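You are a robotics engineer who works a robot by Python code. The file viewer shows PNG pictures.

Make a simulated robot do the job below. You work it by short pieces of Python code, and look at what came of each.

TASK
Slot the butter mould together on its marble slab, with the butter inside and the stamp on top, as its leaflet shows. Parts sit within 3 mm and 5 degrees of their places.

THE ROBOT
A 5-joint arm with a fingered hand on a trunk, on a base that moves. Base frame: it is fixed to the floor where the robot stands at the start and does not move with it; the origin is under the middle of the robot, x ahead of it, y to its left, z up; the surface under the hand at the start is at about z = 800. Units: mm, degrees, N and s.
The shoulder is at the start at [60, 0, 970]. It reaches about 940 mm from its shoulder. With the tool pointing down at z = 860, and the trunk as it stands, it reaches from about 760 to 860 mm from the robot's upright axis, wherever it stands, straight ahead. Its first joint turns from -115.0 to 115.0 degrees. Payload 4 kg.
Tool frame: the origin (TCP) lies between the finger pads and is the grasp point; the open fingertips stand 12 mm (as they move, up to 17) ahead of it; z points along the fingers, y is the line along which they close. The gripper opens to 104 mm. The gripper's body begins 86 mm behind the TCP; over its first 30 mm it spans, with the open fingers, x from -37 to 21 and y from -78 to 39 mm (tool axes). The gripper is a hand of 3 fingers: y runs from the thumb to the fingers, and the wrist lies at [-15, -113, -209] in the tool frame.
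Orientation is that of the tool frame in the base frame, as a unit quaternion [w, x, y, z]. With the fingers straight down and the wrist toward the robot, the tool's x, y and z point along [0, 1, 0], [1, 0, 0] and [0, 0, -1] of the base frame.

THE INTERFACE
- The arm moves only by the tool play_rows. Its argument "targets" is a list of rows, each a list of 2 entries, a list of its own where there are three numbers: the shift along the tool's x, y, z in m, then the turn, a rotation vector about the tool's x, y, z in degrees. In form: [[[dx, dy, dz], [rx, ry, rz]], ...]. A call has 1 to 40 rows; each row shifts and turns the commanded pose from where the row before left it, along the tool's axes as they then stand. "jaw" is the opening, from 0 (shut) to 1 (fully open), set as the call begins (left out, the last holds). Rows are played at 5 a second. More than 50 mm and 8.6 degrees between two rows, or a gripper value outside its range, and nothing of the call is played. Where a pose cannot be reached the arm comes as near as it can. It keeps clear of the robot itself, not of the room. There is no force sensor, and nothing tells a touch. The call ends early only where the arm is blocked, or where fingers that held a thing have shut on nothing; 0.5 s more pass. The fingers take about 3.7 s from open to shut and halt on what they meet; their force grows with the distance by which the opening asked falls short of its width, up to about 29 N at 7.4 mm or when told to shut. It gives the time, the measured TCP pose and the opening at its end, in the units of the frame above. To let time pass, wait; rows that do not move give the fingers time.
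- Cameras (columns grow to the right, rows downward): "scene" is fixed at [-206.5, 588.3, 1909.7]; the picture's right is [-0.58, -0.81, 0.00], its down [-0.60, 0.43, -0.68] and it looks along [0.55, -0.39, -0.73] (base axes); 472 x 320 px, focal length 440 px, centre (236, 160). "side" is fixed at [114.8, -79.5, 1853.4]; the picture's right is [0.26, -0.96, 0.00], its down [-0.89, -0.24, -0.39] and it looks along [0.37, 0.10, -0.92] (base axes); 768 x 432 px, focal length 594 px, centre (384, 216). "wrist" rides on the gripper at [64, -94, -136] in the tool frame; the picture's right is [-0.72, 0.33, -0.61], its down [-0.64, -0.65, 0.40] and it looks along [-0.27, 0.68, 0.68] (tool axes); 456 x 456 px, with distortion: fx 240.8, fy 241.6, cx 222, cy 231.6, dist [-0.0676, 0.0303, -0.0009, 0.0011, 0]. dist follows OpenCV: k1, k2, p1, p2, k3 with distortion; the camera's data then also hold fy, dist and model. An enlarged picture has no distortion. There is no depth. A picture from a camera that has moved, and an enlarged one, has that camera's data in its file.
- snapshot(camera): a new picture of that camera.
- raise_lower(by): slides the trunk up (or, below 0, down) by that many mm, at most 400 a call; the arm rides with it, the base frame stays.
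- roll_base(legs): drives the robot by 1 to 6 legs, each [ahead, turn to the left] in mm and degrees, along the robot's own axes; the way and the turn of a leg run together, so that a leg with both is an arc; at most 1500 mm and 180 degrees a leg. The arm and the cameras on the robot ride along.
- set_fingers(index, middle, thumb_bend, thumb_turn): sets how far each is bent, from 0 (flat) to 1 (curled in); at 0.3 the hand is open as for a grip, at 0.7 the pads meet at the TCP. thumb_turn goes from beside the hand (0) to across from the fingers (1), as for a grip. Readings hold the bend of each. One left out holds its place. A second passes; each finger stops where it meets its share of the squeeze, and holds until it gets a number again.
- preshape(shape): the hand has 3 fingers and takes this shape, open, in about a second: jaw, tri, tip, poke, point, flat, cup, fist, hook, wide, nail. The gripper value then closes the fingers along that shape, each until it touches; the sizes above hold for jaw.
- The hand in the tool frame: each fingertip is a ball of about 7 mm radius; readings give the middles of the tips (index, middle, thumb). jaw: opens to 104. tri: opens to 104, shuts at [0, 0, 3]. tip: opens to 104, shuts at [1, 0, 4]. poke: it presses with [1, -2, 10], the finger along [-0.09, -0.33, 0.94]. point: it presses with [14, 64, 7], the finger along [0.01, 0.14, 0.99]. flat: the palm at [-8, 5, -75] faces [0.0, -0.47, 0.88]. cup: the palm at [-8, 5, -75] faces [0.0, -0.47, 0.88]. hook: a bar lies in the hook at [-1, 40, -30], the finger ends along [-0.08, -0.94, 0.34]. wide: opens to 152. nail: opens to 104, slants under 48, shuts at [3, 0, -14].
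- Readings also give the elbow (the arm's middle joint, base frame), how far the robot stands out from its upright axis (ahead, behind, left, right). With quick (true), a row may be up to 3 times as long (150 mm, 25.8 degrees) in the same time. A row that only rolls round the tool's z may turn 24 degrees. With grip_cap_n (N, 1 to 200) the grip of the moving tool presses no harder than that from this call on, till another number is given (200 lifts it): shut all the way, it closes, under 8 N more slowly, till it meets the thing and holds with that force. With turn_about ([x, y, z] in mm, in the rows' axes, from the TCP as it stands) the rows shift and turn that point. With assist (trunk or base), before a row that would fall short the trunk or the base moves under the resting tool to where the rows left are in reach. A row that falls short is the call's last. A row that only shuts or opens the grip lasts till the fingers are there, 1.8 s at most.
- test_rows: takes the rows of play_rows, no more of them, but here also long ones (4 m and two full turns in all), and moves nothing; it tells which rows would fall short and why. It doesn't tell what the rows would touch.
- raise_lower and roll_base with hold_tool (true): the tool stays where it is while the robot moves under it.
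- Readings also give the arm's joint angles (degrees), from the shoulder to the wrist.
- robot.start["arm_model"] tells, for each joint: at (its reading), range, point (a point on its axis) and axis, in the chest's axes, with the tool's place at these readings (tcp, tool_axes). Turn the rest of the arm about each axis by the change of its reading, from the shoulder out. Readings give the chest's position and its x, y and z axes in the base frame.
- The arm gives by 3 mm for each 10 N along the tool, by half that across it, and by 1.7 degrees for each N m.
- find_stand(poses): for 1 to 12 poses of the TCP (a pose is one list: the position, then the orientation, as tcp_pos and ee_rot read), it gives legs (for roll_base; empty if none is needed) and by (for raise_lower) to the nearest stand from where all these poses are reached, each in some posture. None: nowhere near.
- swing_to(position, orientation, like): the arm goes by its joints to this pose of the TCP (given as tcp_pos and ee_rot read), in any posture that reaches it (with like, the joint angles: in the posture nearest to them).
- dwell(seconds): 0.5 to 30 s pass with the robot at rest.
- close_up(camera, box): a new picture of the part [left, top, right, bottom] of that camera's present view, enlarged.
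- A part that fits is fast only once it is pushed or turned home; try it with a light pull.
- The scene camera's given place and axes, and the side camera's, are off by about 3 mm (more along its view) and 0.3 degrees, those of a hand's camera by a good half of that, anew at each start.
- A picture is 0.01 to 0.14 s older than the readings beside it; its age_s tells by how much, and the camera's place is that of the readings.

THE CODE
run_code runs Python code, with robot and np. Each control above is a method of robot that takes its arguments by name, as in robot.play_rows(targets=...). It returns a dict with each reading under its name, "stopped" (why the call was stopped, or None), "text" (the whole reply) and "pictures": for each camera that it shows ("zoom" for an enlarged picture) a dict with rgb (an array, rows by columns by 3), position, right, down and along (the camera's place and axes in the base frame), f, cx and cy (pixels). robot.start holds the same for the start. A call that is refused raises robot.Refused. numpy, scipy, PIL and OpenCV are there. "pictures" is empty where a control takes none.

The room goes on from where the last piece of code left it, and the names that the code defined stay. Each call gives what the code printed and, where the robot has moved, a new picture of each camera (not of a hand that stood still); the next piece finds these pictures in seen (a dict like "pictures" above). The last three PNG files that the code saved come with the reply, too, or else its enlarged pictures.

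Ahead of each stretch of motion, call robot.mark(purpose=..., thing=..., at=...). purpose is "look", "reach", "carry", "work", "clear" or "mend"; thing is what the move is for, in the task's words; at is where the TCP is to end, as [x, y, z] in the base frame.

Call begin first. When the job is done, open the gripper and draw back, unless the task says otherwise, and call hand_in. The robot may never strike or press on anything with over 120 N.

Request:
begin()

```text
The code runs in /workdir/runs/start0.
clock: 0.0
tcp_pos: [579.1, -346.0, 1019.0]
ee_rot: [0.002, 0.885, 0.465, -0.002]
grip_width: 103.5
shape: jaw
bend: [0.3, 0.3, 0.3, 0.97]
fingertips: [[5.8, 57.5, 3.3], [-10.6, 58.0, 3.7], [-0.1, -59.1, 1.9]]
joint angles: [35.1, 21.0, 0.0, 82.3, 0.0, 39.8, -0.6]
elbow: [188.8, -91.8, 1274.4]
trunk travel left (down, up): [-483.0, 507.0]
robot x, y, heading: [2.9, 0.2, 0.3]
stands out: [641.0, 286.0, 326.0, 405.0]
chest position: [-0.0, 0.9, 969.8]
chest axes: [[1.0, 0.0, 0.0], [0.0, 1.0, 0.0], [0.0, 0.0, 1.0]]
at 0 s; pictures: scene, wrist, side
```

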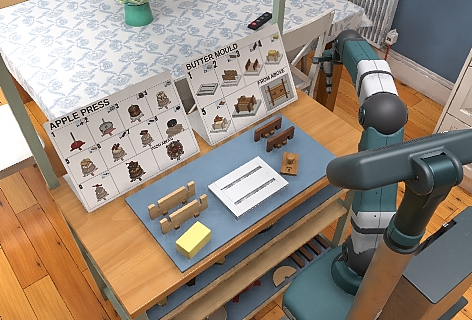

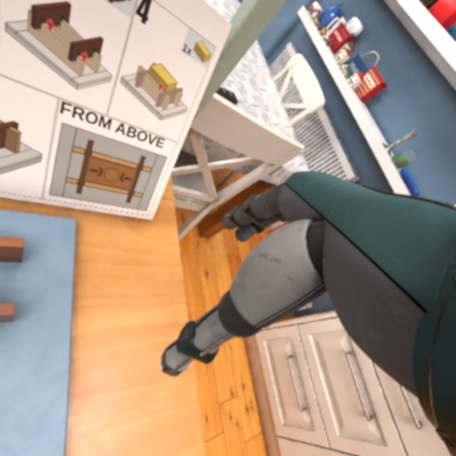

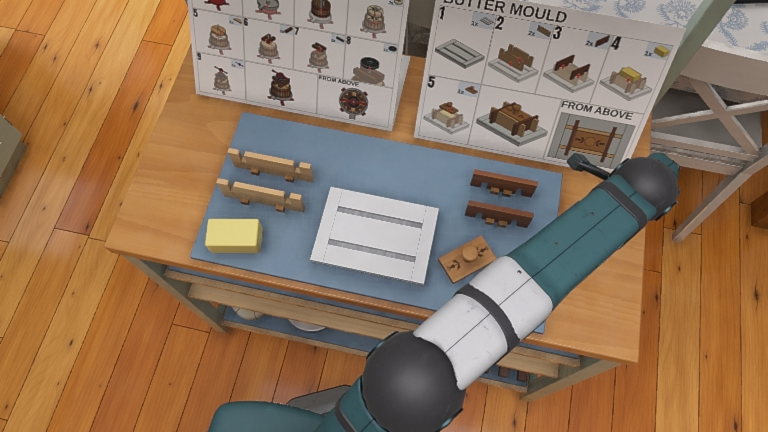

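```python
from PIL import Image
import cv2, json
def save(p,name,scale=1):
    im=Image.fromarray(np.asarray(p['rgb']).astype(np.uint8))
    if scale!=1: im=im.resize((int(im.width*scale),int(im.height*scale)),Image.LANCZOS)
    im.save(name)
print(robot.start.keys())
print(robot.start['arm_model'])
r=robot.close_up(camera='side',box=[420,0,690,175])
print(r['text']); z=r['pictures']['zoom']; print({k:(v if k!='rgb' else v.shape) for k,v in z.items()})
save(z,'a.png')
```

```text
dict_keys(['stopped', 'text', 'clock', 'tcp_pos', 'ee_rot', 'grip_width', 'shape', 'bend', 'fingertips', 'joint angles', 'elbow', 'trunk travel left (down, up)', 'robot x, y, heading', 'stands out', 'chest position', 'chest axes', 'pictures', 'arm_model'])
{'at': [35.06, 20.96, 0.0, 82.28, 0.0, 39.77, -0.56], 'range': [[-112.0, 112.0], [-18.0, 155.0], [0.0, 0.0], [2.0, 147.0], [0.0, 0.0], [-115.0, 115.0], [-172.0, 172.0]], 'point': [[60.0, 0.0, -99.9], [60.0, 0.0, 0.1], [89.8, -20.9, 95.1], [187.9, -89.8, 303.6], [285.3, -158.1, 314.0], [477.5, -292.9, 258.8], [512.0, -317.1, 202.9]], 'axis': [[0.0, 0.0, -1.0], [0.5744, 0.8186, 0.0], [0.0, 0.0, 0.0], [0.5744, 0.8186, 0.0], [0.0, 0.0, 0.0], [0.5744, 0.8186, 0.0], [0.4926, -0.3456, -0.7987]], 'slides': [False, False, False, False, False, False, False], 'tcp': [578.7, -346.0, 49.5], 'tool_axes': [[0.568, 0.823, -0.0058], [0.823, -0.568, -0.0001], [-0.0034, -0.0048, -1.0]]}
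2.47 times; it has an f, cx and cy of its own
{'position': array([ 114.8,  -79.5, 1853.4]), 'right': array([ 0.263 , -0.9648,  0.    ]), 'down': array([-0.8896, -0.2425, -0.3871]), 'along': array([ 0.3735,  0.1018, -0.922 ]), 'f': 1465.0, 'cx': -38.1, 'cy': 533.2, 'age_s': 0.031, 'rgb': (432, 768, 3)}
at 0 s; pictures: a.png
```

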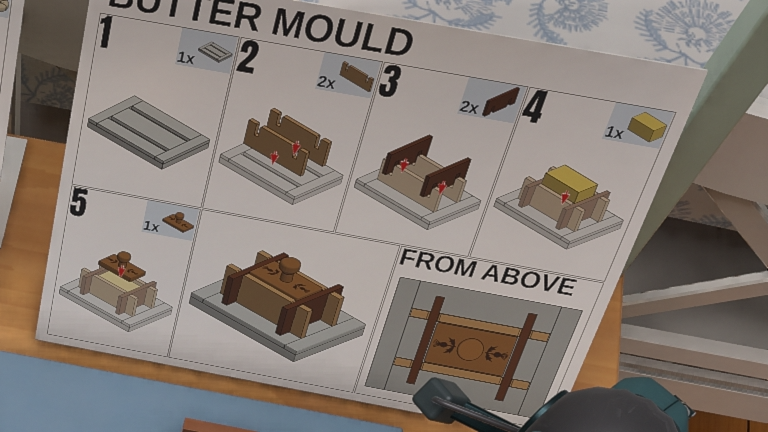

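```python
def zoom(cam,box,name=None,scale=1):
    r=robot.close_up(camera=cam,box=box); z=r['pictures']['zoom']
    if name: save(z,name,scale)
    return z
z=zoom('side',[480,15,610,90],'a.png',1.5)
z=zoom('side',[465,85,645,175],'b.png',1.5)
z=zoom('wrist',[40,95,180,235],'c.png',2)
```

```text
at 0 s; pictures: a.png, b.png, c.png
```

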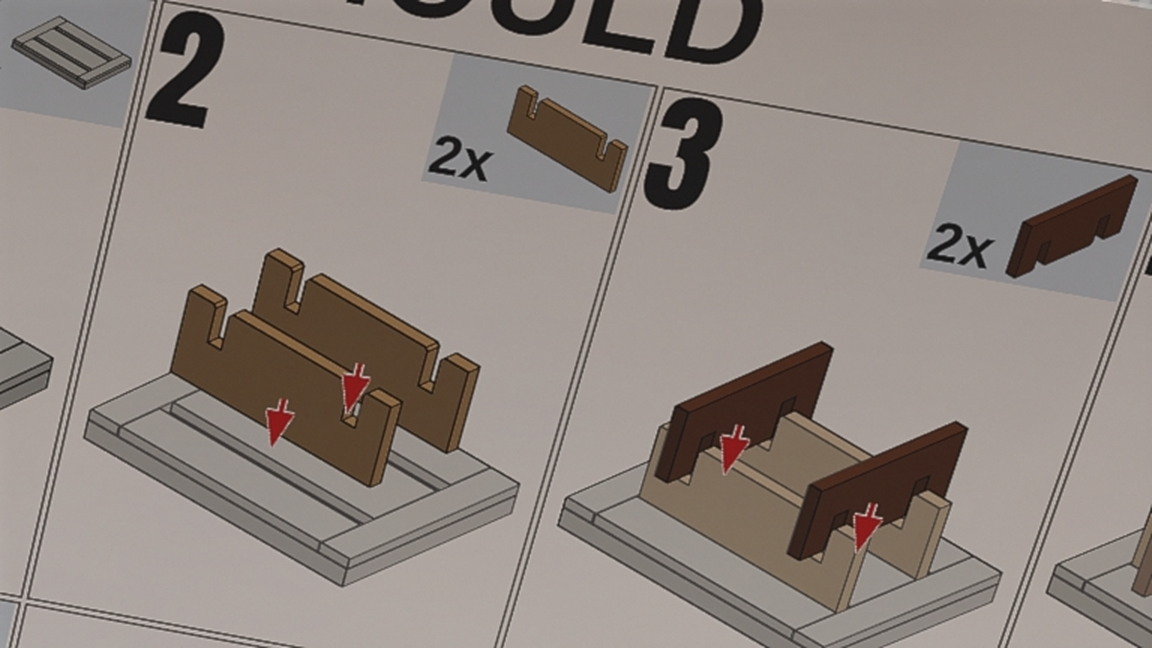

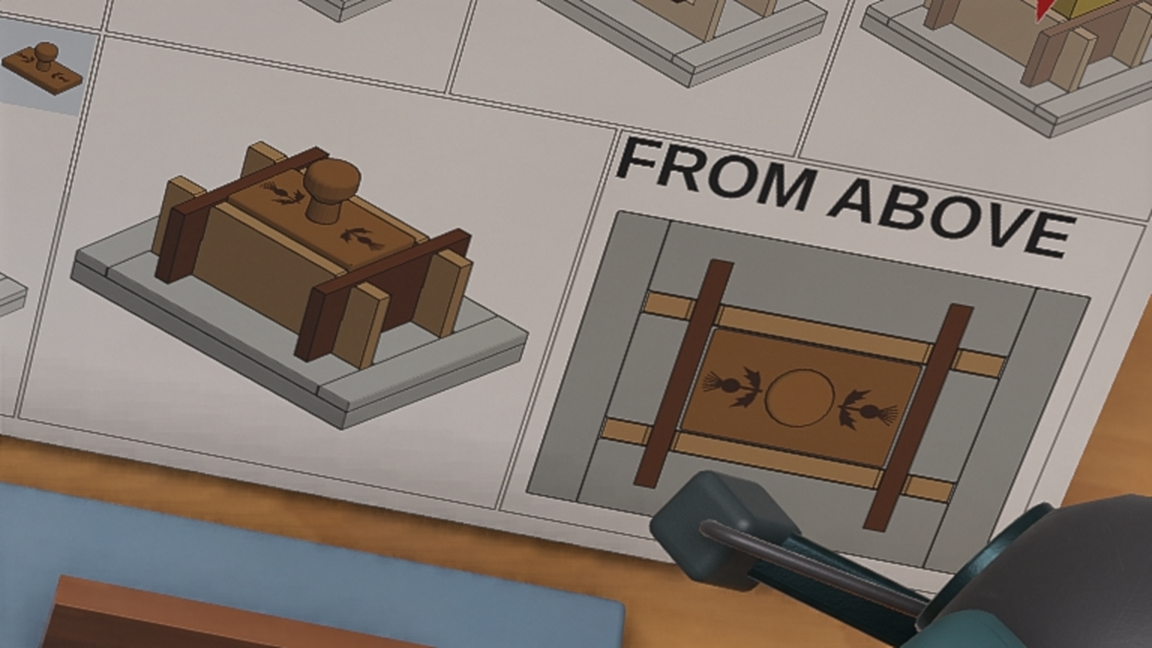

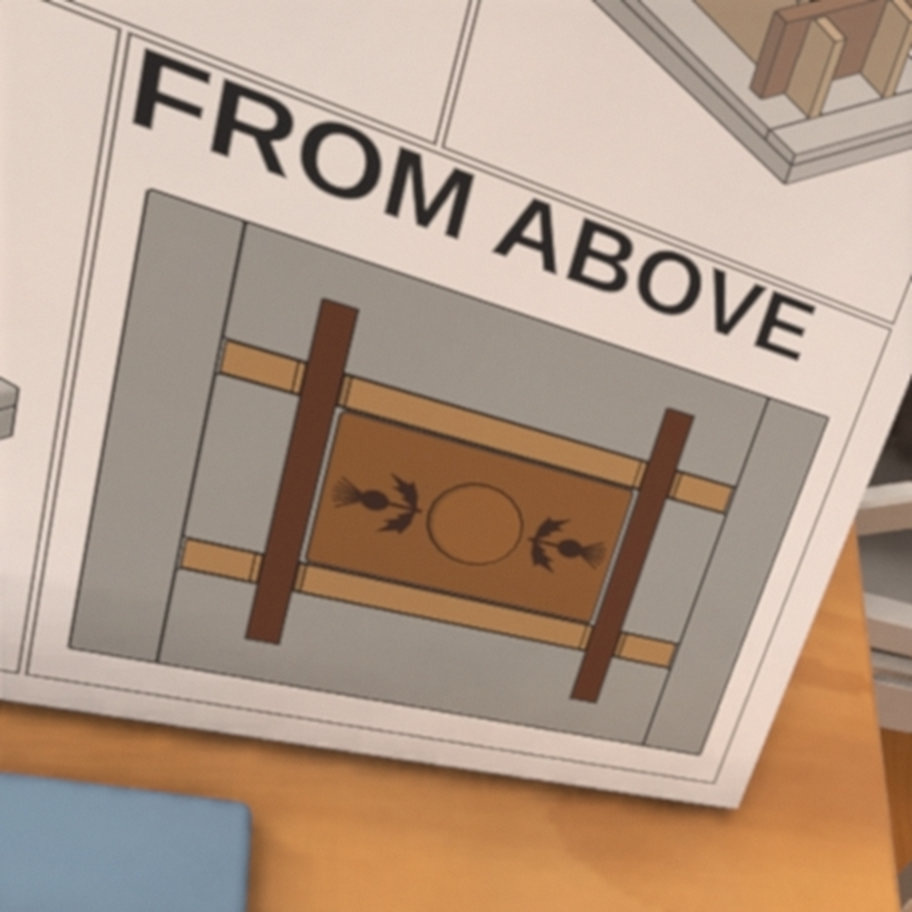

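```python
zs1=zoom('side',[200,140,330,220],'a.png',1.5)
zs2=zoom('side',[295,180,455,290],'b.png',1.5)
zs3=zoom('side',[440,160,568,232],'c.png',1.5)
```

```text
at 0 s; pictures: a.png, b.png, c.png
```

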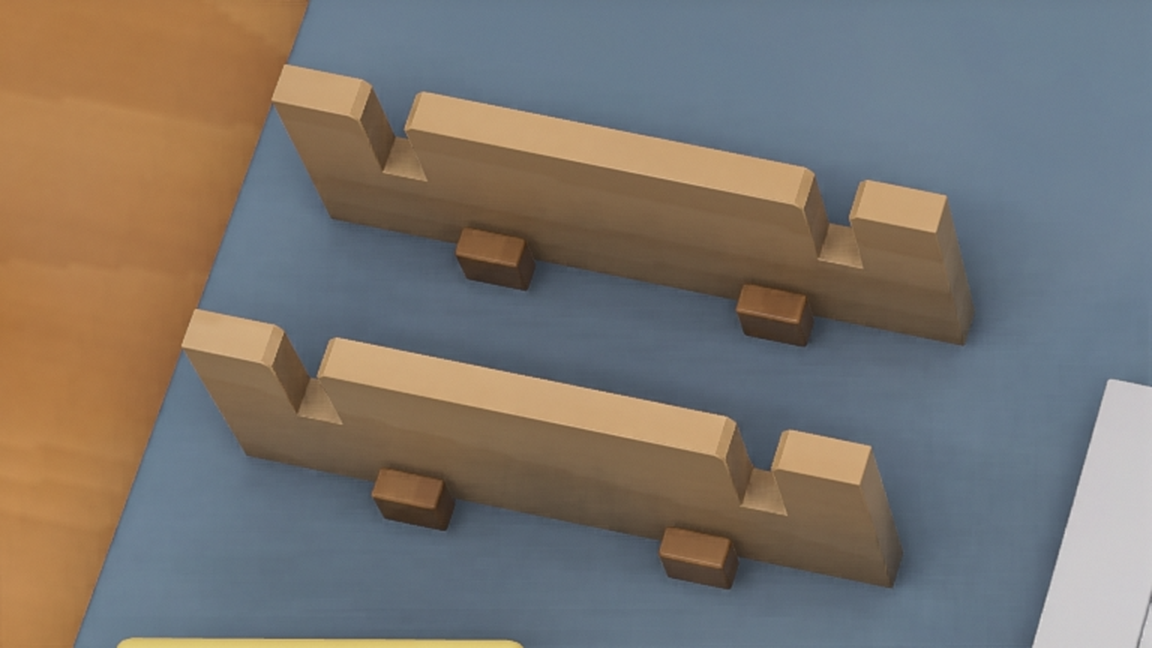

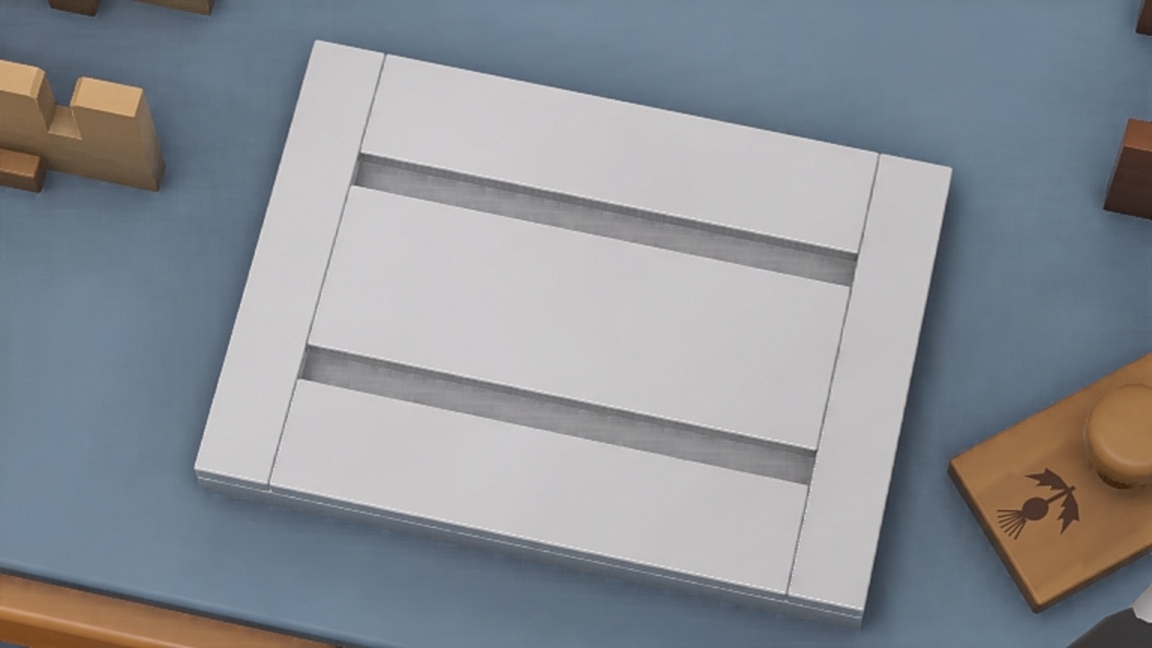

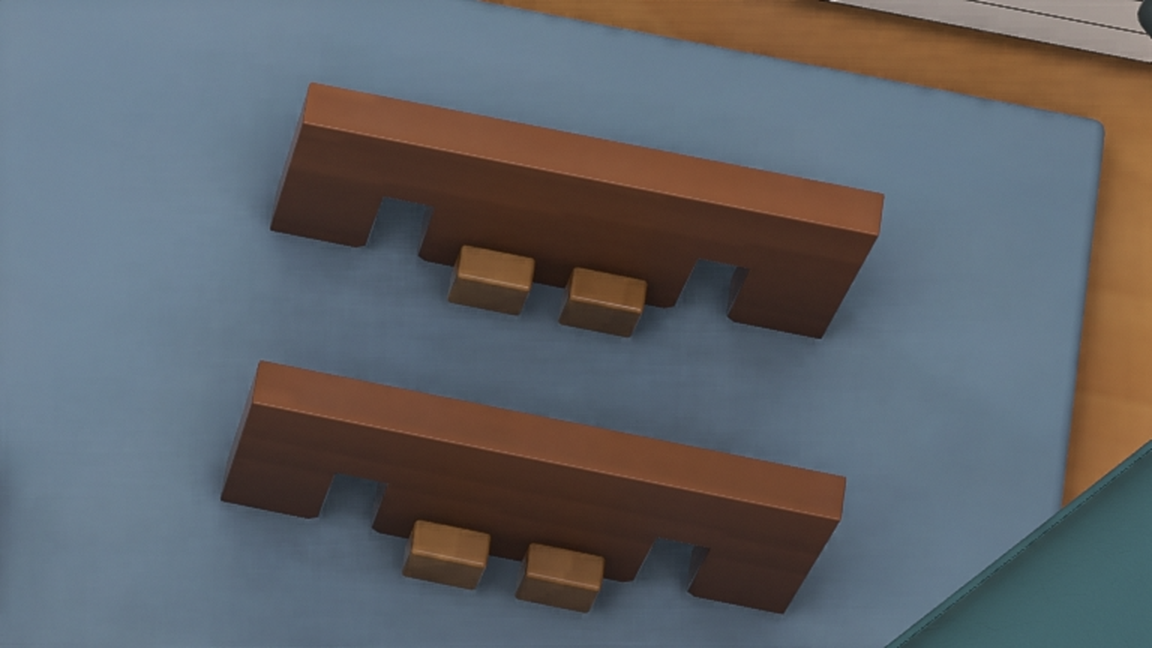

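```python
zc1=zoom('scene',[135,172,223,238],'a.png',2.5)
zc2=zoom('scene',[200,150,300,222],'b.png',2.5)
zc3=zoom('scene',[235,110,325,180],'c.png',2.5)
for z in (zs1,zs2,zs3,zc1,zc2,zc3): print({k:(v if k!='rgb' else v.shape) for k,v in z.items()})
```

```text
{'position': array([ 114.8,  -79.5, 1853.4]), 'right': array([ 0.263 , -0.9648,  0.    ]), 'down': array([-0.8896, -0.2425, -0.3871]), 'along': array([ 0.3735,  0.1018, -0.922 ]), 'f': 3204.7, 'cx': 1026.6, 'cy': 410.4, 'age_s': 0.031, 'rgb': (432, 768, 3)}
{'position': array([ 114.8,  -79.5, 1853.4]), 'right': array([ 0.263 , -0.9648,  0.    ]), 'down': array([-0.8896, -0.2425, -0.3871]), 'along': array([ 0.3735,  0.1018, -0.922 ]), 'f': 2330.7, 'cx': 419.3, 'cy': 141.4, 'age_s': 0.031, 'rgb': (432, 768, 3)}
{'position': array([ 114.8,  -79.5, 1853.4]), 'right': array([ 0.263 , -0.9648,  0.    ]), 'down': array([-0.8896, -0.2425, -0.3871]), 'along': array([ 0.3735,  0.1018, -0.922 ]), 'f': 3560.7, 'cx': -336.0, 'cy': 336.0, 'age_s': 0.031, 'rgb': (432, 768, 3)}
{'position': array([-206.5,  588.3, 1909.7]), 'right': array([-0.5813, -0.8137,  0.    ]), 'down': array([-0.5972,  0.4267, -0.6791]), 'along': array([ 0.5526, -0.3948, -0.734 ]), 'f': 2131.4, 'cx': 512.4, 'cy': -58.2, 'age_s': 0.04, 'rgb': (320, 472, 3)}
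{'position': array([-206.5,  588.3, 1909.7]), 'right': array([-0.5813, -0.8137,  0.    ]), 'down': array([-0.5972,  0.4267, -0.6791]), 'along': array([ 0.5526, -0.3948, -0.734 ]), 'f': 1953.8, 'cx': 173.8, 'cy': 44.4, 'age_s': 0.04, 'rgb': (320, 472, 3)}
{'position': array([-206.5,  588.3, 1909.7]), 'right': array([-0.5813, -0.8137,  0.    ]), 'down': array([-0.5972,  0.4267, -0.6791]), 'along': array([ 0.5526, -0.3948, -0.734 ]), 'f': 2009.6, 'cx': 34.9, 'cy': 228.6, 'age_s': 0.04, 'rgb': (320, 472, 3)}
at 0 s; pictures: a.png, b.png, c.png
```

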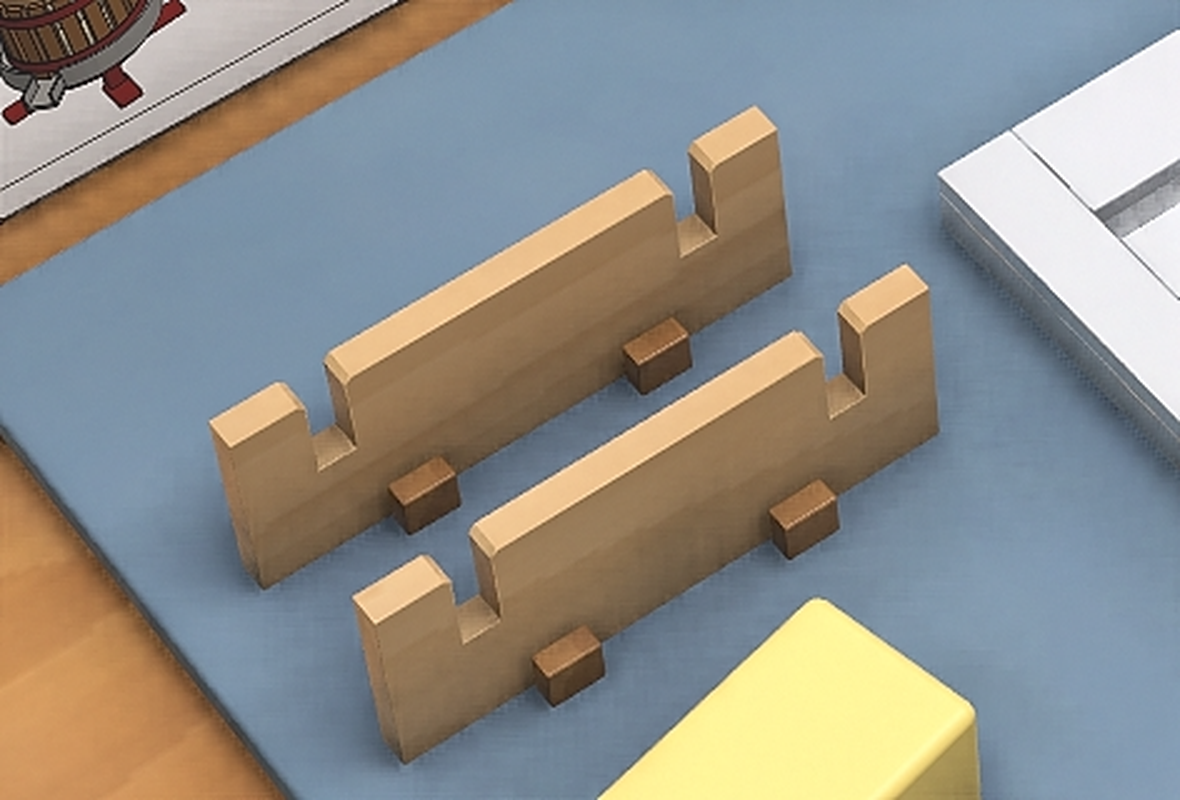

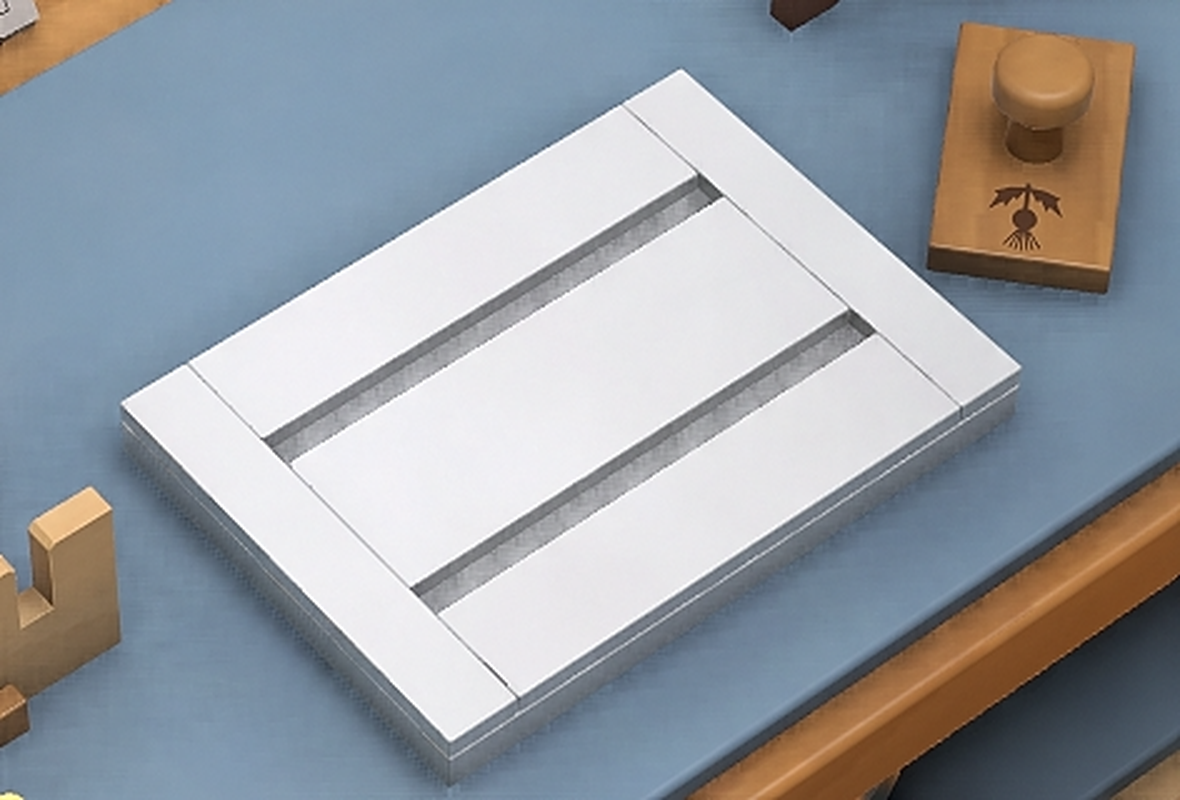

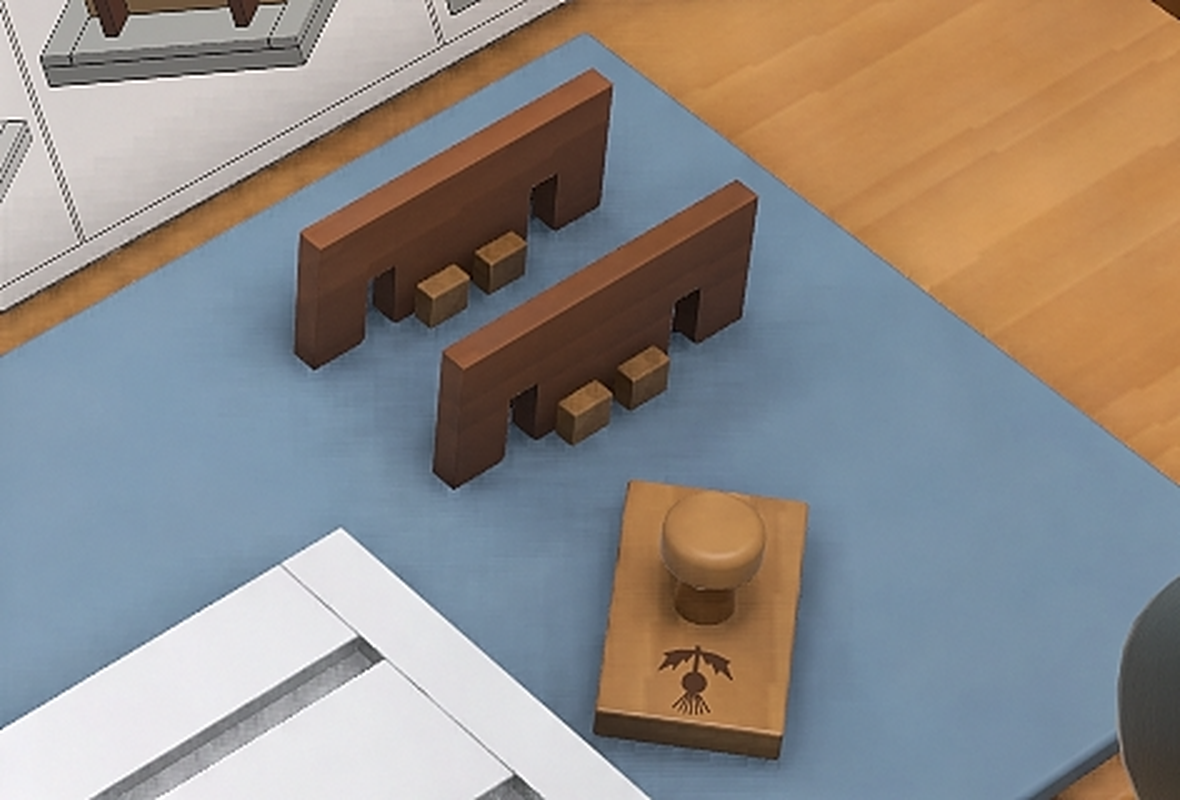

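```python
np.set_printoptions(precision=2,suppress=True,linewidth=150)
def ray(z,u,v,s=1):
    u=u/s; v=v/s
    d=np.array(z['along'])+np.array(z['right'])*(u-z['cx'])/z['f']+np.array(z['down'])*(v-z['cy'])/z.get('fy',z['f'])
    return np.array(z['position'],float), d/np.linalg.norm(d)
def tri(*rays):
    A=np.zeros((3,3)); b=np.zeros(3)
    for o,d in rays:
        M=np.eye(3)-np.outer(d,d); A+=M; b+=M@o
    p=np.linalg.solve(A,b)
    e=[np.linalg.norm((np.eye(3)-np.outer(d,d))@(p-o)) for o,d in rays]
    return p,np.array(e)
def onz(r,zz):
    o,d=r; return o+d*(zz-o[2])/d[2]
def proj(z,P,s=1):
    P=np.atleast_2d(P)-np.array(z['position'])
    a=P@np.array(z['along'])
    return np.stack([(P@np.array(z['right']))/a*z['f']+z['cx'],(P@np.array(z['down']))/a*z.get('fy',z['f'])+z['cy']],1)*s
obs={
 'slab_FL':((zs2,316,40,1.5),(zc2,121,405,2.5)),
 'slab_FR':((zs2,952,168,1.5),(zc2,682,68,2.5)),
 'slab_NR':((zs2,864,610,1.5),(zc2,1021,367,2.5)),
 'slab_NL':((zs2,194,468,1.5),(zc2,450,742,2.5)),
 'g1_FL':((zs2,360,153,1.5),(zc2,261,437,2.5)),
 'g1_NL':((zs2,352,185,1.5),(zc2,289,463,2.5)),
 'g1_FR':((zs2,857,253,1.5),(zc2,698,172,2.5)),
 'g1_NR':((zs2,850,287,1.5),(zc2,724,196,2.5)),
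 'g2_FL':((zs2,308,345,1.5),(zc2,411,589,2.5)),
 'g2_NL':((zs2,299,379,1.5),(zc2,438,614,2.5)),
 'g2_FR':((zs2,816,450,1.5),(zc2,851,309,2.5)),
 'g2_NR':((zs2,809,485,1.5),(zc2,877,334,2.5)),
 'L1_tFL':((zs1,285,65,1.5),(zc1,209,421,2.5)),
 'L1_tNL':((zs1,272,100,1.5),(zc1,230,446,2.5)),
 'L1_tFR':((zs1,947,196,1.5),(zc1,755,106,2.5)),
 'L1_tNR':((zs1,937,233,1.5),(zc1,777,128,2.5)),
 'L1_bNL':((zs1,331,217,1.5),(zc1,263,590,2.5)),
 'L1_bNR':((zs1,964,345,1.5),(zc1,792,273,2.5)),
 'L2_tFL':((zs1,196,309,1.5),(zc1,353,597,2.5)),
 'L2_tNL':((zs1,182,346,1.5),(zc1,375,624,2.5)),
 'L2_tFR':((zs1,871,446,1.5),(zc1,906,264,2.5)),
 'L2_tNR':((zs1,860,485,1.5),(zc1,929,288,2.5)),
 'L2_bNL':((zs1,246,455,1.5),(zc1,404,764,2.5)),
 'L2_bNR':((zs1,892,587,1.5),(zc1,940,431,2.5)),
 'D1_tFL':((zs3,310,82,1.5),(zc3,300,231,2.5)),
 'D1_tNL':((zs3,303,122,1.5),(zc3,320,250,2.5)),
 'D1_tFR':((zs3,884,194,1.5),(zc3,593,67,2.5)),
 'D1_tNR':((zs3,879,235,1.5),(zc3,613,85,2.5)),
 'D1_bNL':((zs3,270,229,1.5),(zc3,314,370,2.5)),
 'D1_bNR':((zs3,822,338,1.5),(zc3,602,204,2.5)),
 'D2_tFL':((zs3,260,360,1.5),(zc3,442,351,2.5)),
 'D2_tNL':((zs3,252,402,1.5),(zc3,463,370,2.5)),
 'D2_tFR':((zs3,846,477,1.5),(zc3,738,179,2.5)),
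 'D2_tNR':((zs3,841,520,1.5),(zc3,758,196,2.5)),
 'D2_bNL':((zs3,220,499,1.5),(zc3,454,490,2.5)),
 'D2_bNR':((zs3,784,613,1.5),(zc3,743,317,2.5)),
}
PT={}
for k,(a,b) in obs.items():
    p,e=tri(ray(*a),ray(*b)); PT[k]=p; print(k,p,e)
zs4=zoom('side',[170,200,298,272],'a.png',1.5)
zc4=zoom('scene',[155,212,235,266],'b.png',2.5)
zs5=zoom('side',[405,222,533,294],'c.png',1.5)
```

```text
slab_FL [561.65 147.49 832.58] [1.67 1.67]
slab_FR [571.16 -61.24 834.98] [2.13 2.13]
slab_NR [422.32 -68.91 834.62] [1.85 1.85]
slab_NL [411.79 140.02 834.29] [1.45 1.45]
g1_FL [527.2  122.11 833.99] [2.28 2.28]
g1_NL [515.4  121.08 834.04] [1.78 1.78]
g1_FR [534.64 -39.1  835.4 ] [2.05 2.05]
g1_NR [522.98 -39.73 835.02] [1.98 1.98]
g2_FL [459.97 118.49 833.4 ] [1.62 1.62]
g2_NL [448.26 117.71 834.09] [1.64 1.64]
g2_FR [467.54 -42.69 835.02] [1.59 1.59]
g2_NR [456.3  -43.33 834.22] [1.62 1.62]
L1_tFL [572.08 348.57 870.98] [1.94 1.94]
L1_tNL [562.43 348.02 871.16] [1.87 1.87]
L1_tFR [579.8  188.99 871.33] [1.98 1.98]
L1_tNR [570.18 188.29 871.4 ] [2.1 2.1]
L1_bNL [562.91 348.4  811.15] [1.73 1.73]
L1_bNR [570.11 188.56 812.7 ] [2.03 2.03]
L2_tFL [507.02 345.16 870.88] [1.63 1.63]
L2_tNL [497.3  344.7  870.98] [1.57 1.57]
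L2_tFR [514.5  185.66 871.82] [1.71 1.71]
L2_tNR [504.82 185.07 871.74] [1.81 1.81]
L2_bNL [497.39 344.93 811.75] [1.71 1.71]
L2_bNR [504.85 185.18 813.12] [1.71 1.71]
D1_tFL [ 653.8  -107.57  865.1 ] [2.4 2.4]
D1_tNL [ 644.74 -108.16  864.02] [2.26 2.26]
D1_tFR [ 659.55 -226.81  865.36] [2.57 2.57]
D1_tNR [ 650.66 -227.6   863.99] [2.49 2.49]
D1_bNL [ 644.76 -108.11  813.02] [2.31 2.31]
D1_bNR [ 649.99 -227.39  814.19] [2.4 2.4]
D2_tFL [ 588.99 -110.87  864.72] [2.22 2.22]
D2_tNL [ 579.58 -111.29  864.26] [2.16 2.16]
D2_tFR [ 594.27 -229.94  865.71] [2.26 2.26]
D2_tNR [ 585.31 -230.59  864.92] [2.48 2.48]
D2_bNL [ 579.47 -111.19  813.47] [2.04 2.04]
D2_bNR [ 585.1  -230.55  814.  ] [2.21 2.21]
at 0 s; pictures: a.png, b.png, c.png
```

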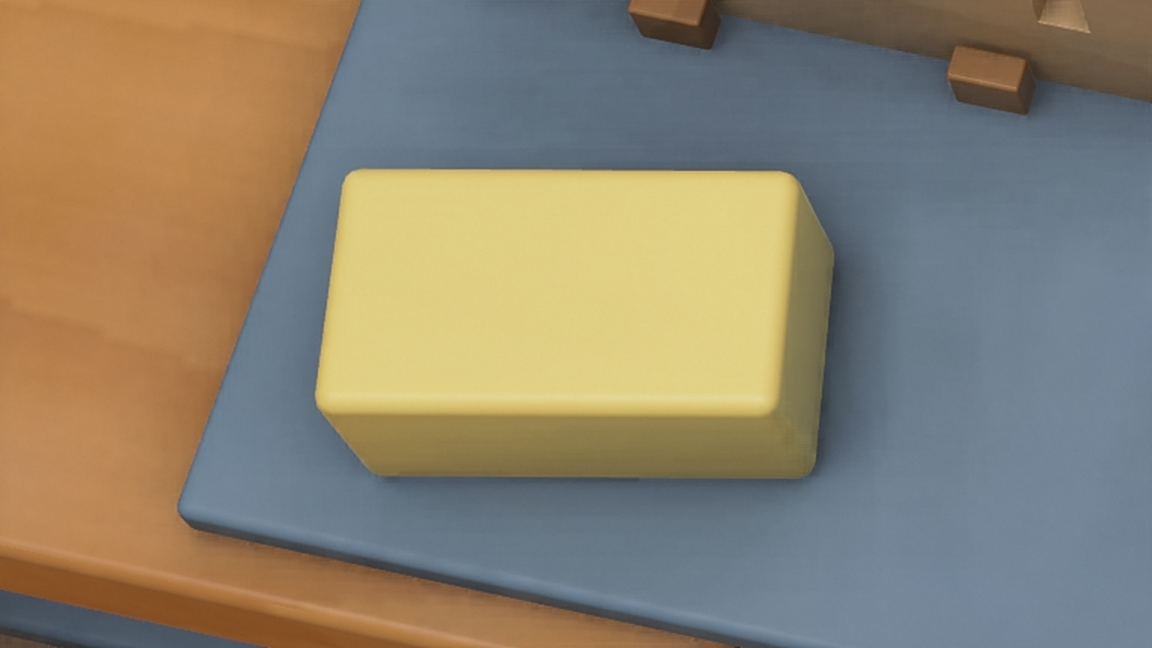

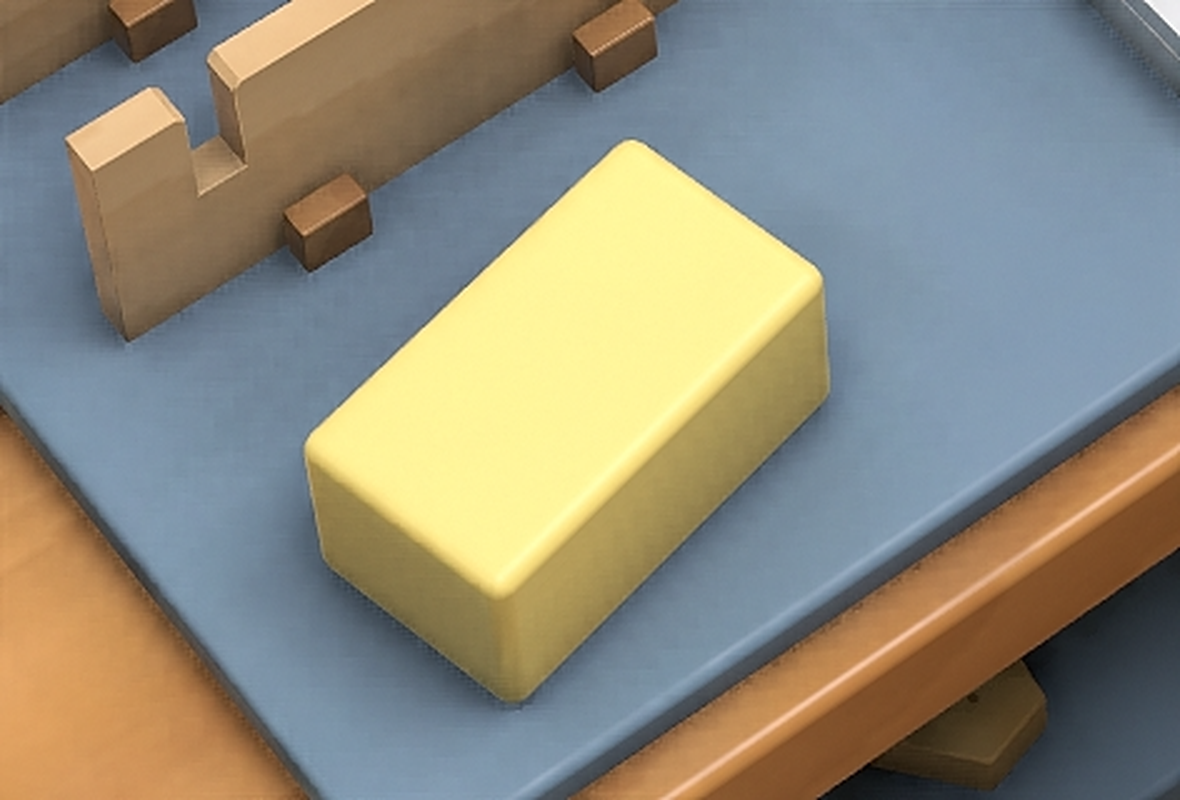

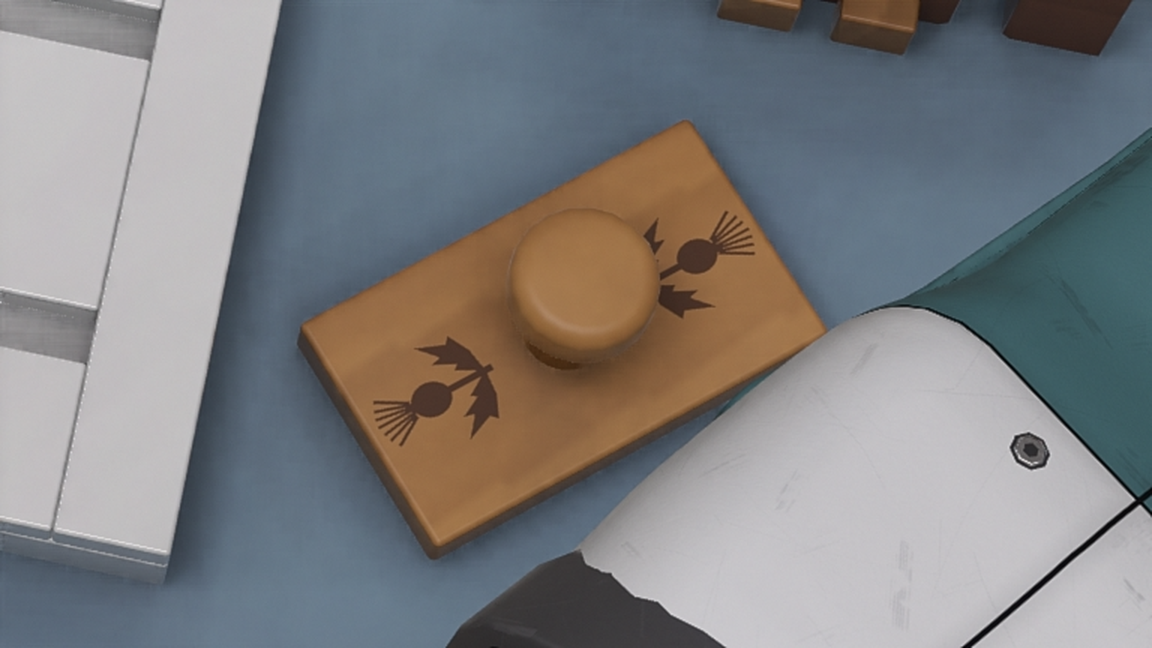

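```python
S0=robot.start['pictures']
save(S0['scene'],'a.png',3)
save(S0['side'],'b.png',2)
save(S0['wrist'],'c.png',2)
for k in S0: print(k,{kk:(v if kk!='rgb' else v.shape) for kk,v in S0[k].items()})
sd=S0['side']; sc=S0['scene']
for n,(u,v) in {'NL':(105,245),'NR':(639,360),'FR':(652,120)}.items(): print(n,onz(ray(sd,u,v),800))
print([m for m in dir(robot) if not m.startswith('_')])
```

```text
scene {'position': array([-206.5,  588.3, 1909.7]), 'right': array([-0.58, -0.81,  0.  ]), 'down': array([-0.6 ,  0.43, -0.68]), 'along': array([ 0.55, -0.39, -0.73]), 'f': 439.6, 'cx': 236.0, 'cy': 160.0, 'age_s': 0.04, 'rgb': (320, 472, 3)}
wrist {'position': array([ 538.1, -240.1, 1153.1]), 'right': array([-0.14, -0.77,  0.62]), 'down': array([-0.9 , -0.16, -0.4 ]), 'along': array([ 0.41, -0.61, -0.68]), 'f': 240.8, 'cx': 222.0, 'cy': 231.6, 'fy': 241.6, 'dist': array([-0.07,  0.03, -0.  ,  0.  ,  0.  ]), 'model': 'radial', 'age_s': 0.026, 'rgb': (456, 456, 3)}
side {'position': array([ 114.8,  -79.5, 1853.4]), 'right': array([ 0.26, -0.96,  0.  ]), 'down': array([-0.89, -0.24, -0.39]), 'along': array([ 0.37,  0.1 , -0.92]), 'f': 593.5, 'cx': 384.0, 'cy': 216.0, 'age_s': 0.031, 'rgb': (432, 768, 3)}
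NL [345.87 528.97 800.  ]
NR [ 395.44 -464.78  800.  ]
FR [ 894.57 -440.66  800.  ]
['Refused', 'start']
at 0 s; pictures: a.png, b.png, c.png
```

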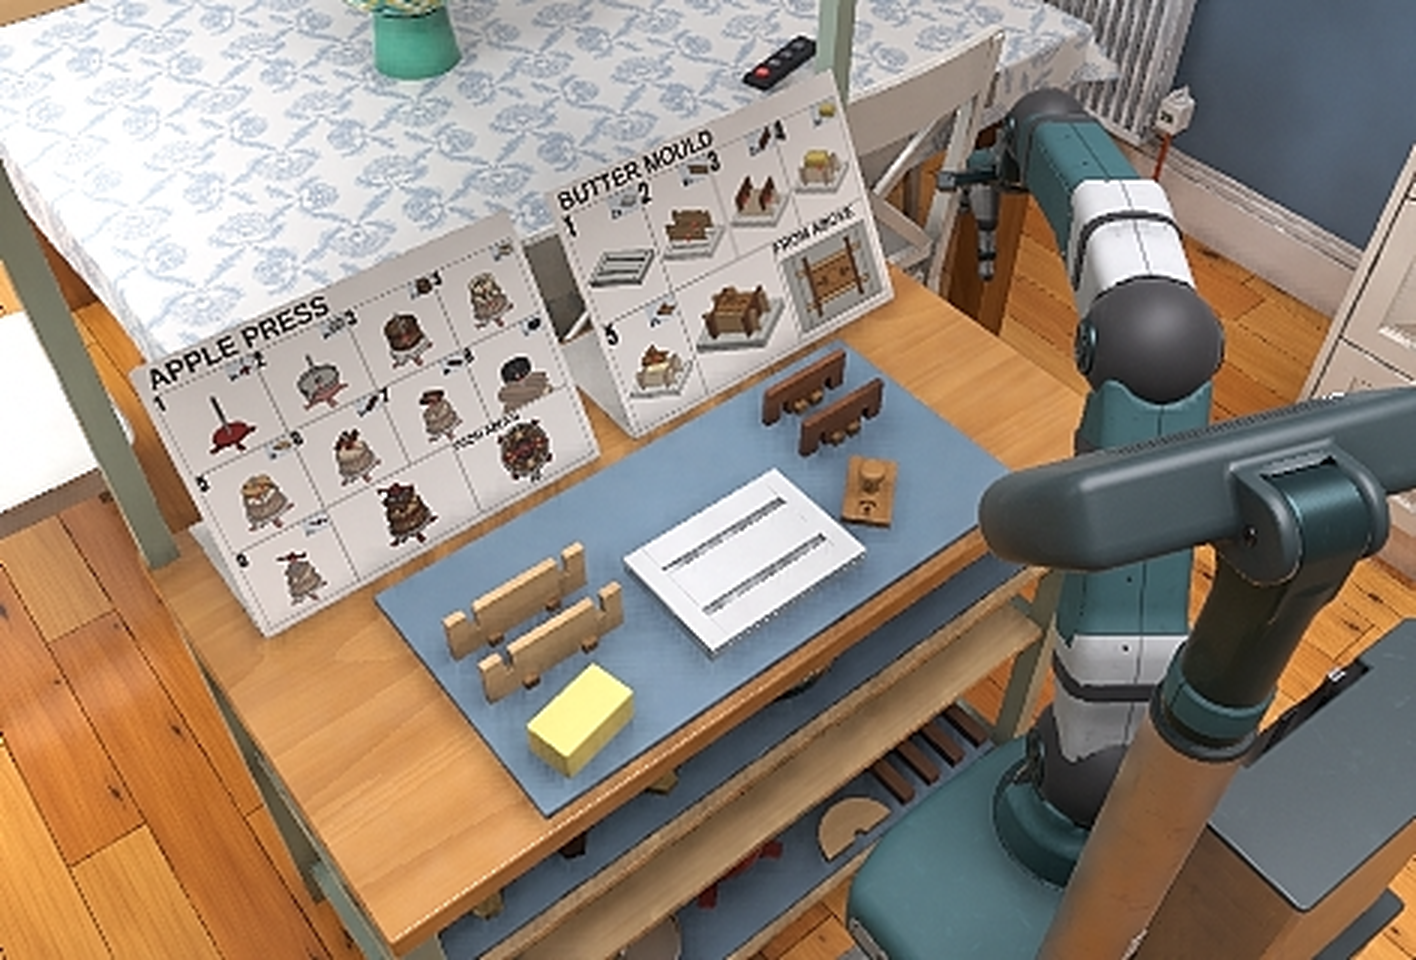

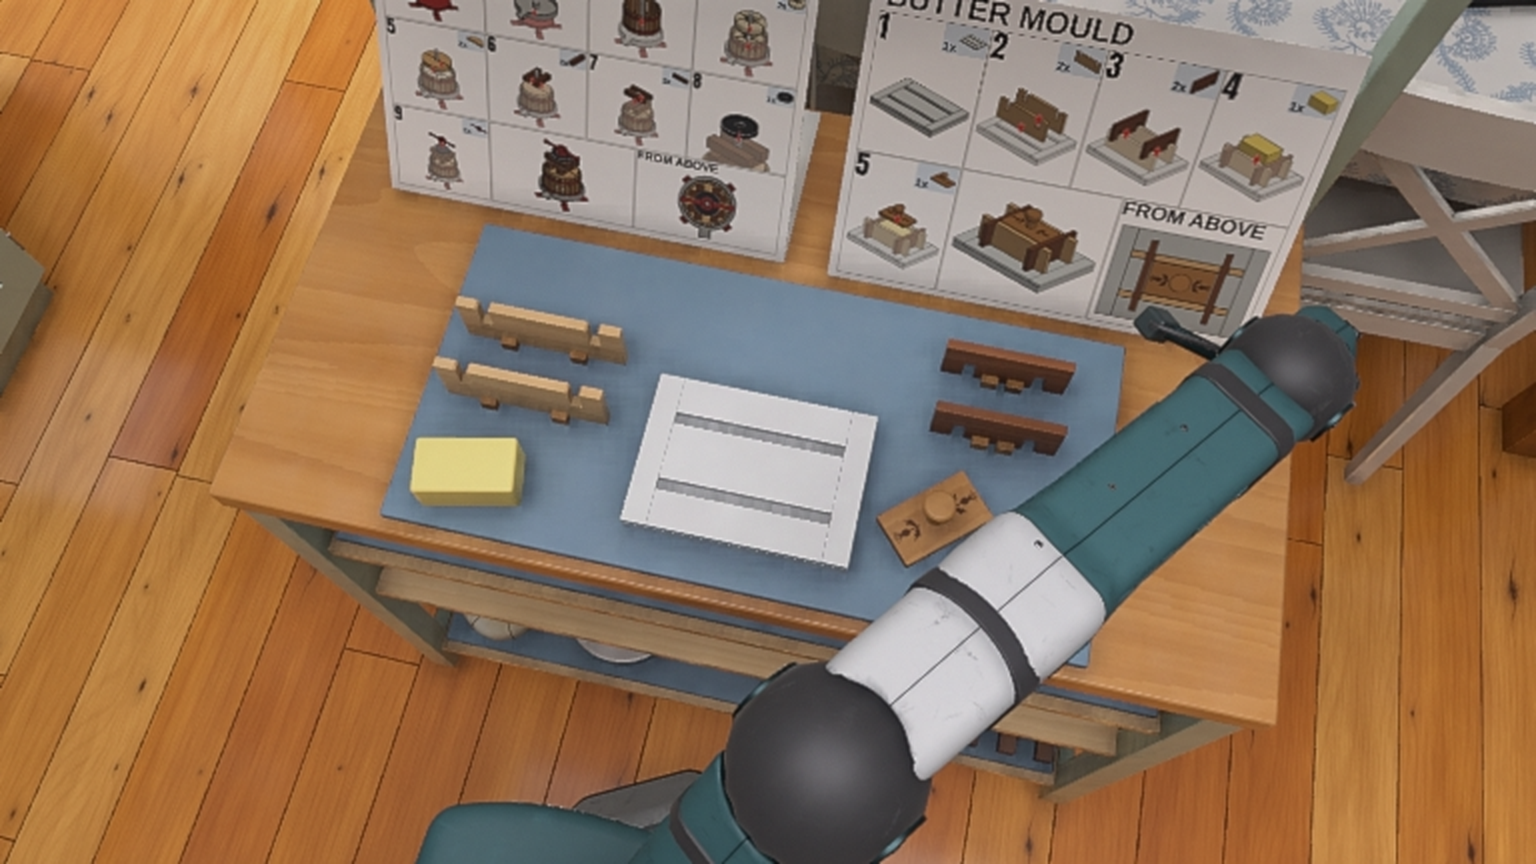

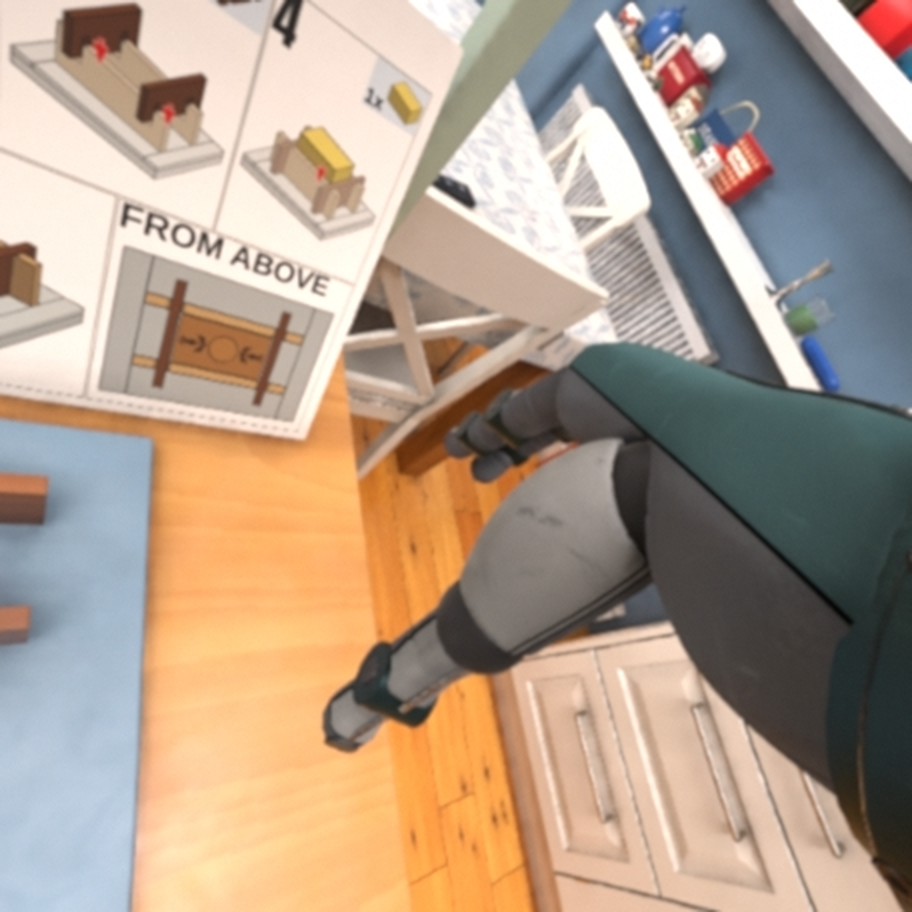

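```python
from scipy.spatial.transform import Rotation as Rot
from scipy.optimize import least_squares
AM=robot.start['arm_model']
def q2R(q): return Rot.from_quat([q[1],q[2],q[3],q[0]]).as_matrix()
def R2q(R):
    q=Rot.from_matrix(R).as_quat(); return [float(q[3]),float(q[0]),float(q[1]),float(q[2])]
def Rz(a): return Rot.from_euler('z',a,degrees=True).as_matrix()
def Ry(a): return Rot.from_euler('y',a,degrees=True).as_matrix()
def Rx(a): return Rot.from_euler('x',a,degrees=True).as_matrix()
JI=[0,1,3,5,6]
def fk_chest(q7):
    p=np.array(AM['tcp'],float); R=np.array(AM['tool_axes']).T
    pts=[np.array(x,float) for x in AM['point']]
    for j in JI[::-1]:
        ax=np.array(AM['axis'][j]); ax=ax/np.linalg.norm(ax)
        Q=Rot.from_rotvec(ax*np.radians(q7[j]-AM['at'][j])).as_matrix(); o=np.array(AM['point'][j])
        p=Q@(p-o)+o; R=Q@R
        for k in range(j+1,7): pts[k]=Q@(pts[k]-o)+o
    return p,R,np.array(pts)
p,R,pts=fk_chest([0,0,0,0,0,0,0]); print(p,R,pts,sep='\n')
print('wrist in tool',R.T@(pts[5]-p),'roll axis in tool',R.T@np.array([0,0,1.]))
SD=dict(zs1,f=593.5,cx=384,cy=216); SC=dict(zc1,f=439.6,cx=236,cy=160)
for n,(u,v) in {'cab corner':(1290/3,420/3),'cab front':(1400/3,585/3),'wall':(1200/3,235/3),'wall2':(1330/3,325/3)}.items(): print(n,onz(ray(SC,u,v),0))
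for n,(u,v) in {'left thing':(26,146),'left thing2':(0,197),'chair foot':(676,240),'leg NL':(224,332),'leg NR':(524,400),'base':(348,386),'base2':(290,400)}.items(): print(n,onz(ray(SD,u,v),0), onz(ray(SD,u,v),200))
print('carriage',tri(ray(SD,435/2,812/2),ray(SC,855/3,880/3)))
zw=zoom('wrist',[0,0,456,456],'a.png',2); print({k:(v if k!='rgb' else v.shape) for k,v in zw.items()})
z=zoom('scene',[236,100,472,320],'b.png',2.5)
```

```text
[ 95.22  15.05 929.37]
[[-0.  -0.8  0.6]
 [ 1.  -0.   0. ]
 [-0.   0.6  0.8]]
[[ 60.     0.   -99.9 ]
 [ 60.     0.     0.1 ]
 [ 60.01   0.01 101.83]
 [ 97.37  -0.04 339.42]
 [ 60.    -0.01 452.84]
 [ 59.97   0.04 694.  ]
 [ 59.94   0.05 764.  ]]
wrist in tool [ -14.99 -113.47 -209.21] roll axis in tool [-0.   0.6  0.8]
cab corner [  671.44 -1512.08    -0.  ]
cab front [  278.23 -1320.73     0.  ]
wall [ 1196.87 -1854.86     0.  ]
wall2 [  811.21 -1830.92    -0.  ]
left thing [ 791.11 1427.11   -0.  ] [ 718.13 1264.53  200.  ]
left thing2 [ 587.14 1415.67    0.  ] [ 536.17 1254.33  200.  ]
chair foot [1037.73 -835.93    0.  ] [ 938.14 -754.3   200.  ]
leg NL [353.94 504.76   0.  ] [328.13 441.72 200.  ]
leg NR [ 398.93 -436.95    0.  ] [ 368.27 -398.38  200.  ]
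base [299.14  83.54   0.  ] [279.25  65.95 200.  ]
base2 [214.49 239.64   0.  ] [203.73 205.2  200.  ]
carriage (array([129.68, 196.42, 876.26]), array([1.05, 1.05]))
{'position': array([ 538.1, -240.1, 1153.1]), 'right': array([-0.14, -0.77,  0.62]), 'down': array([-0.9 , -0.16, -0.4 ]), 'along': array([ 0.41, -0.61, -0.68]), 'f': 231.9, 'cx': 222.5, 'cy': 231.0, 'age_s': 0.026, 'rgb': (456, 456, 3)}
at 0 s; pictures: a.png, b.png
```

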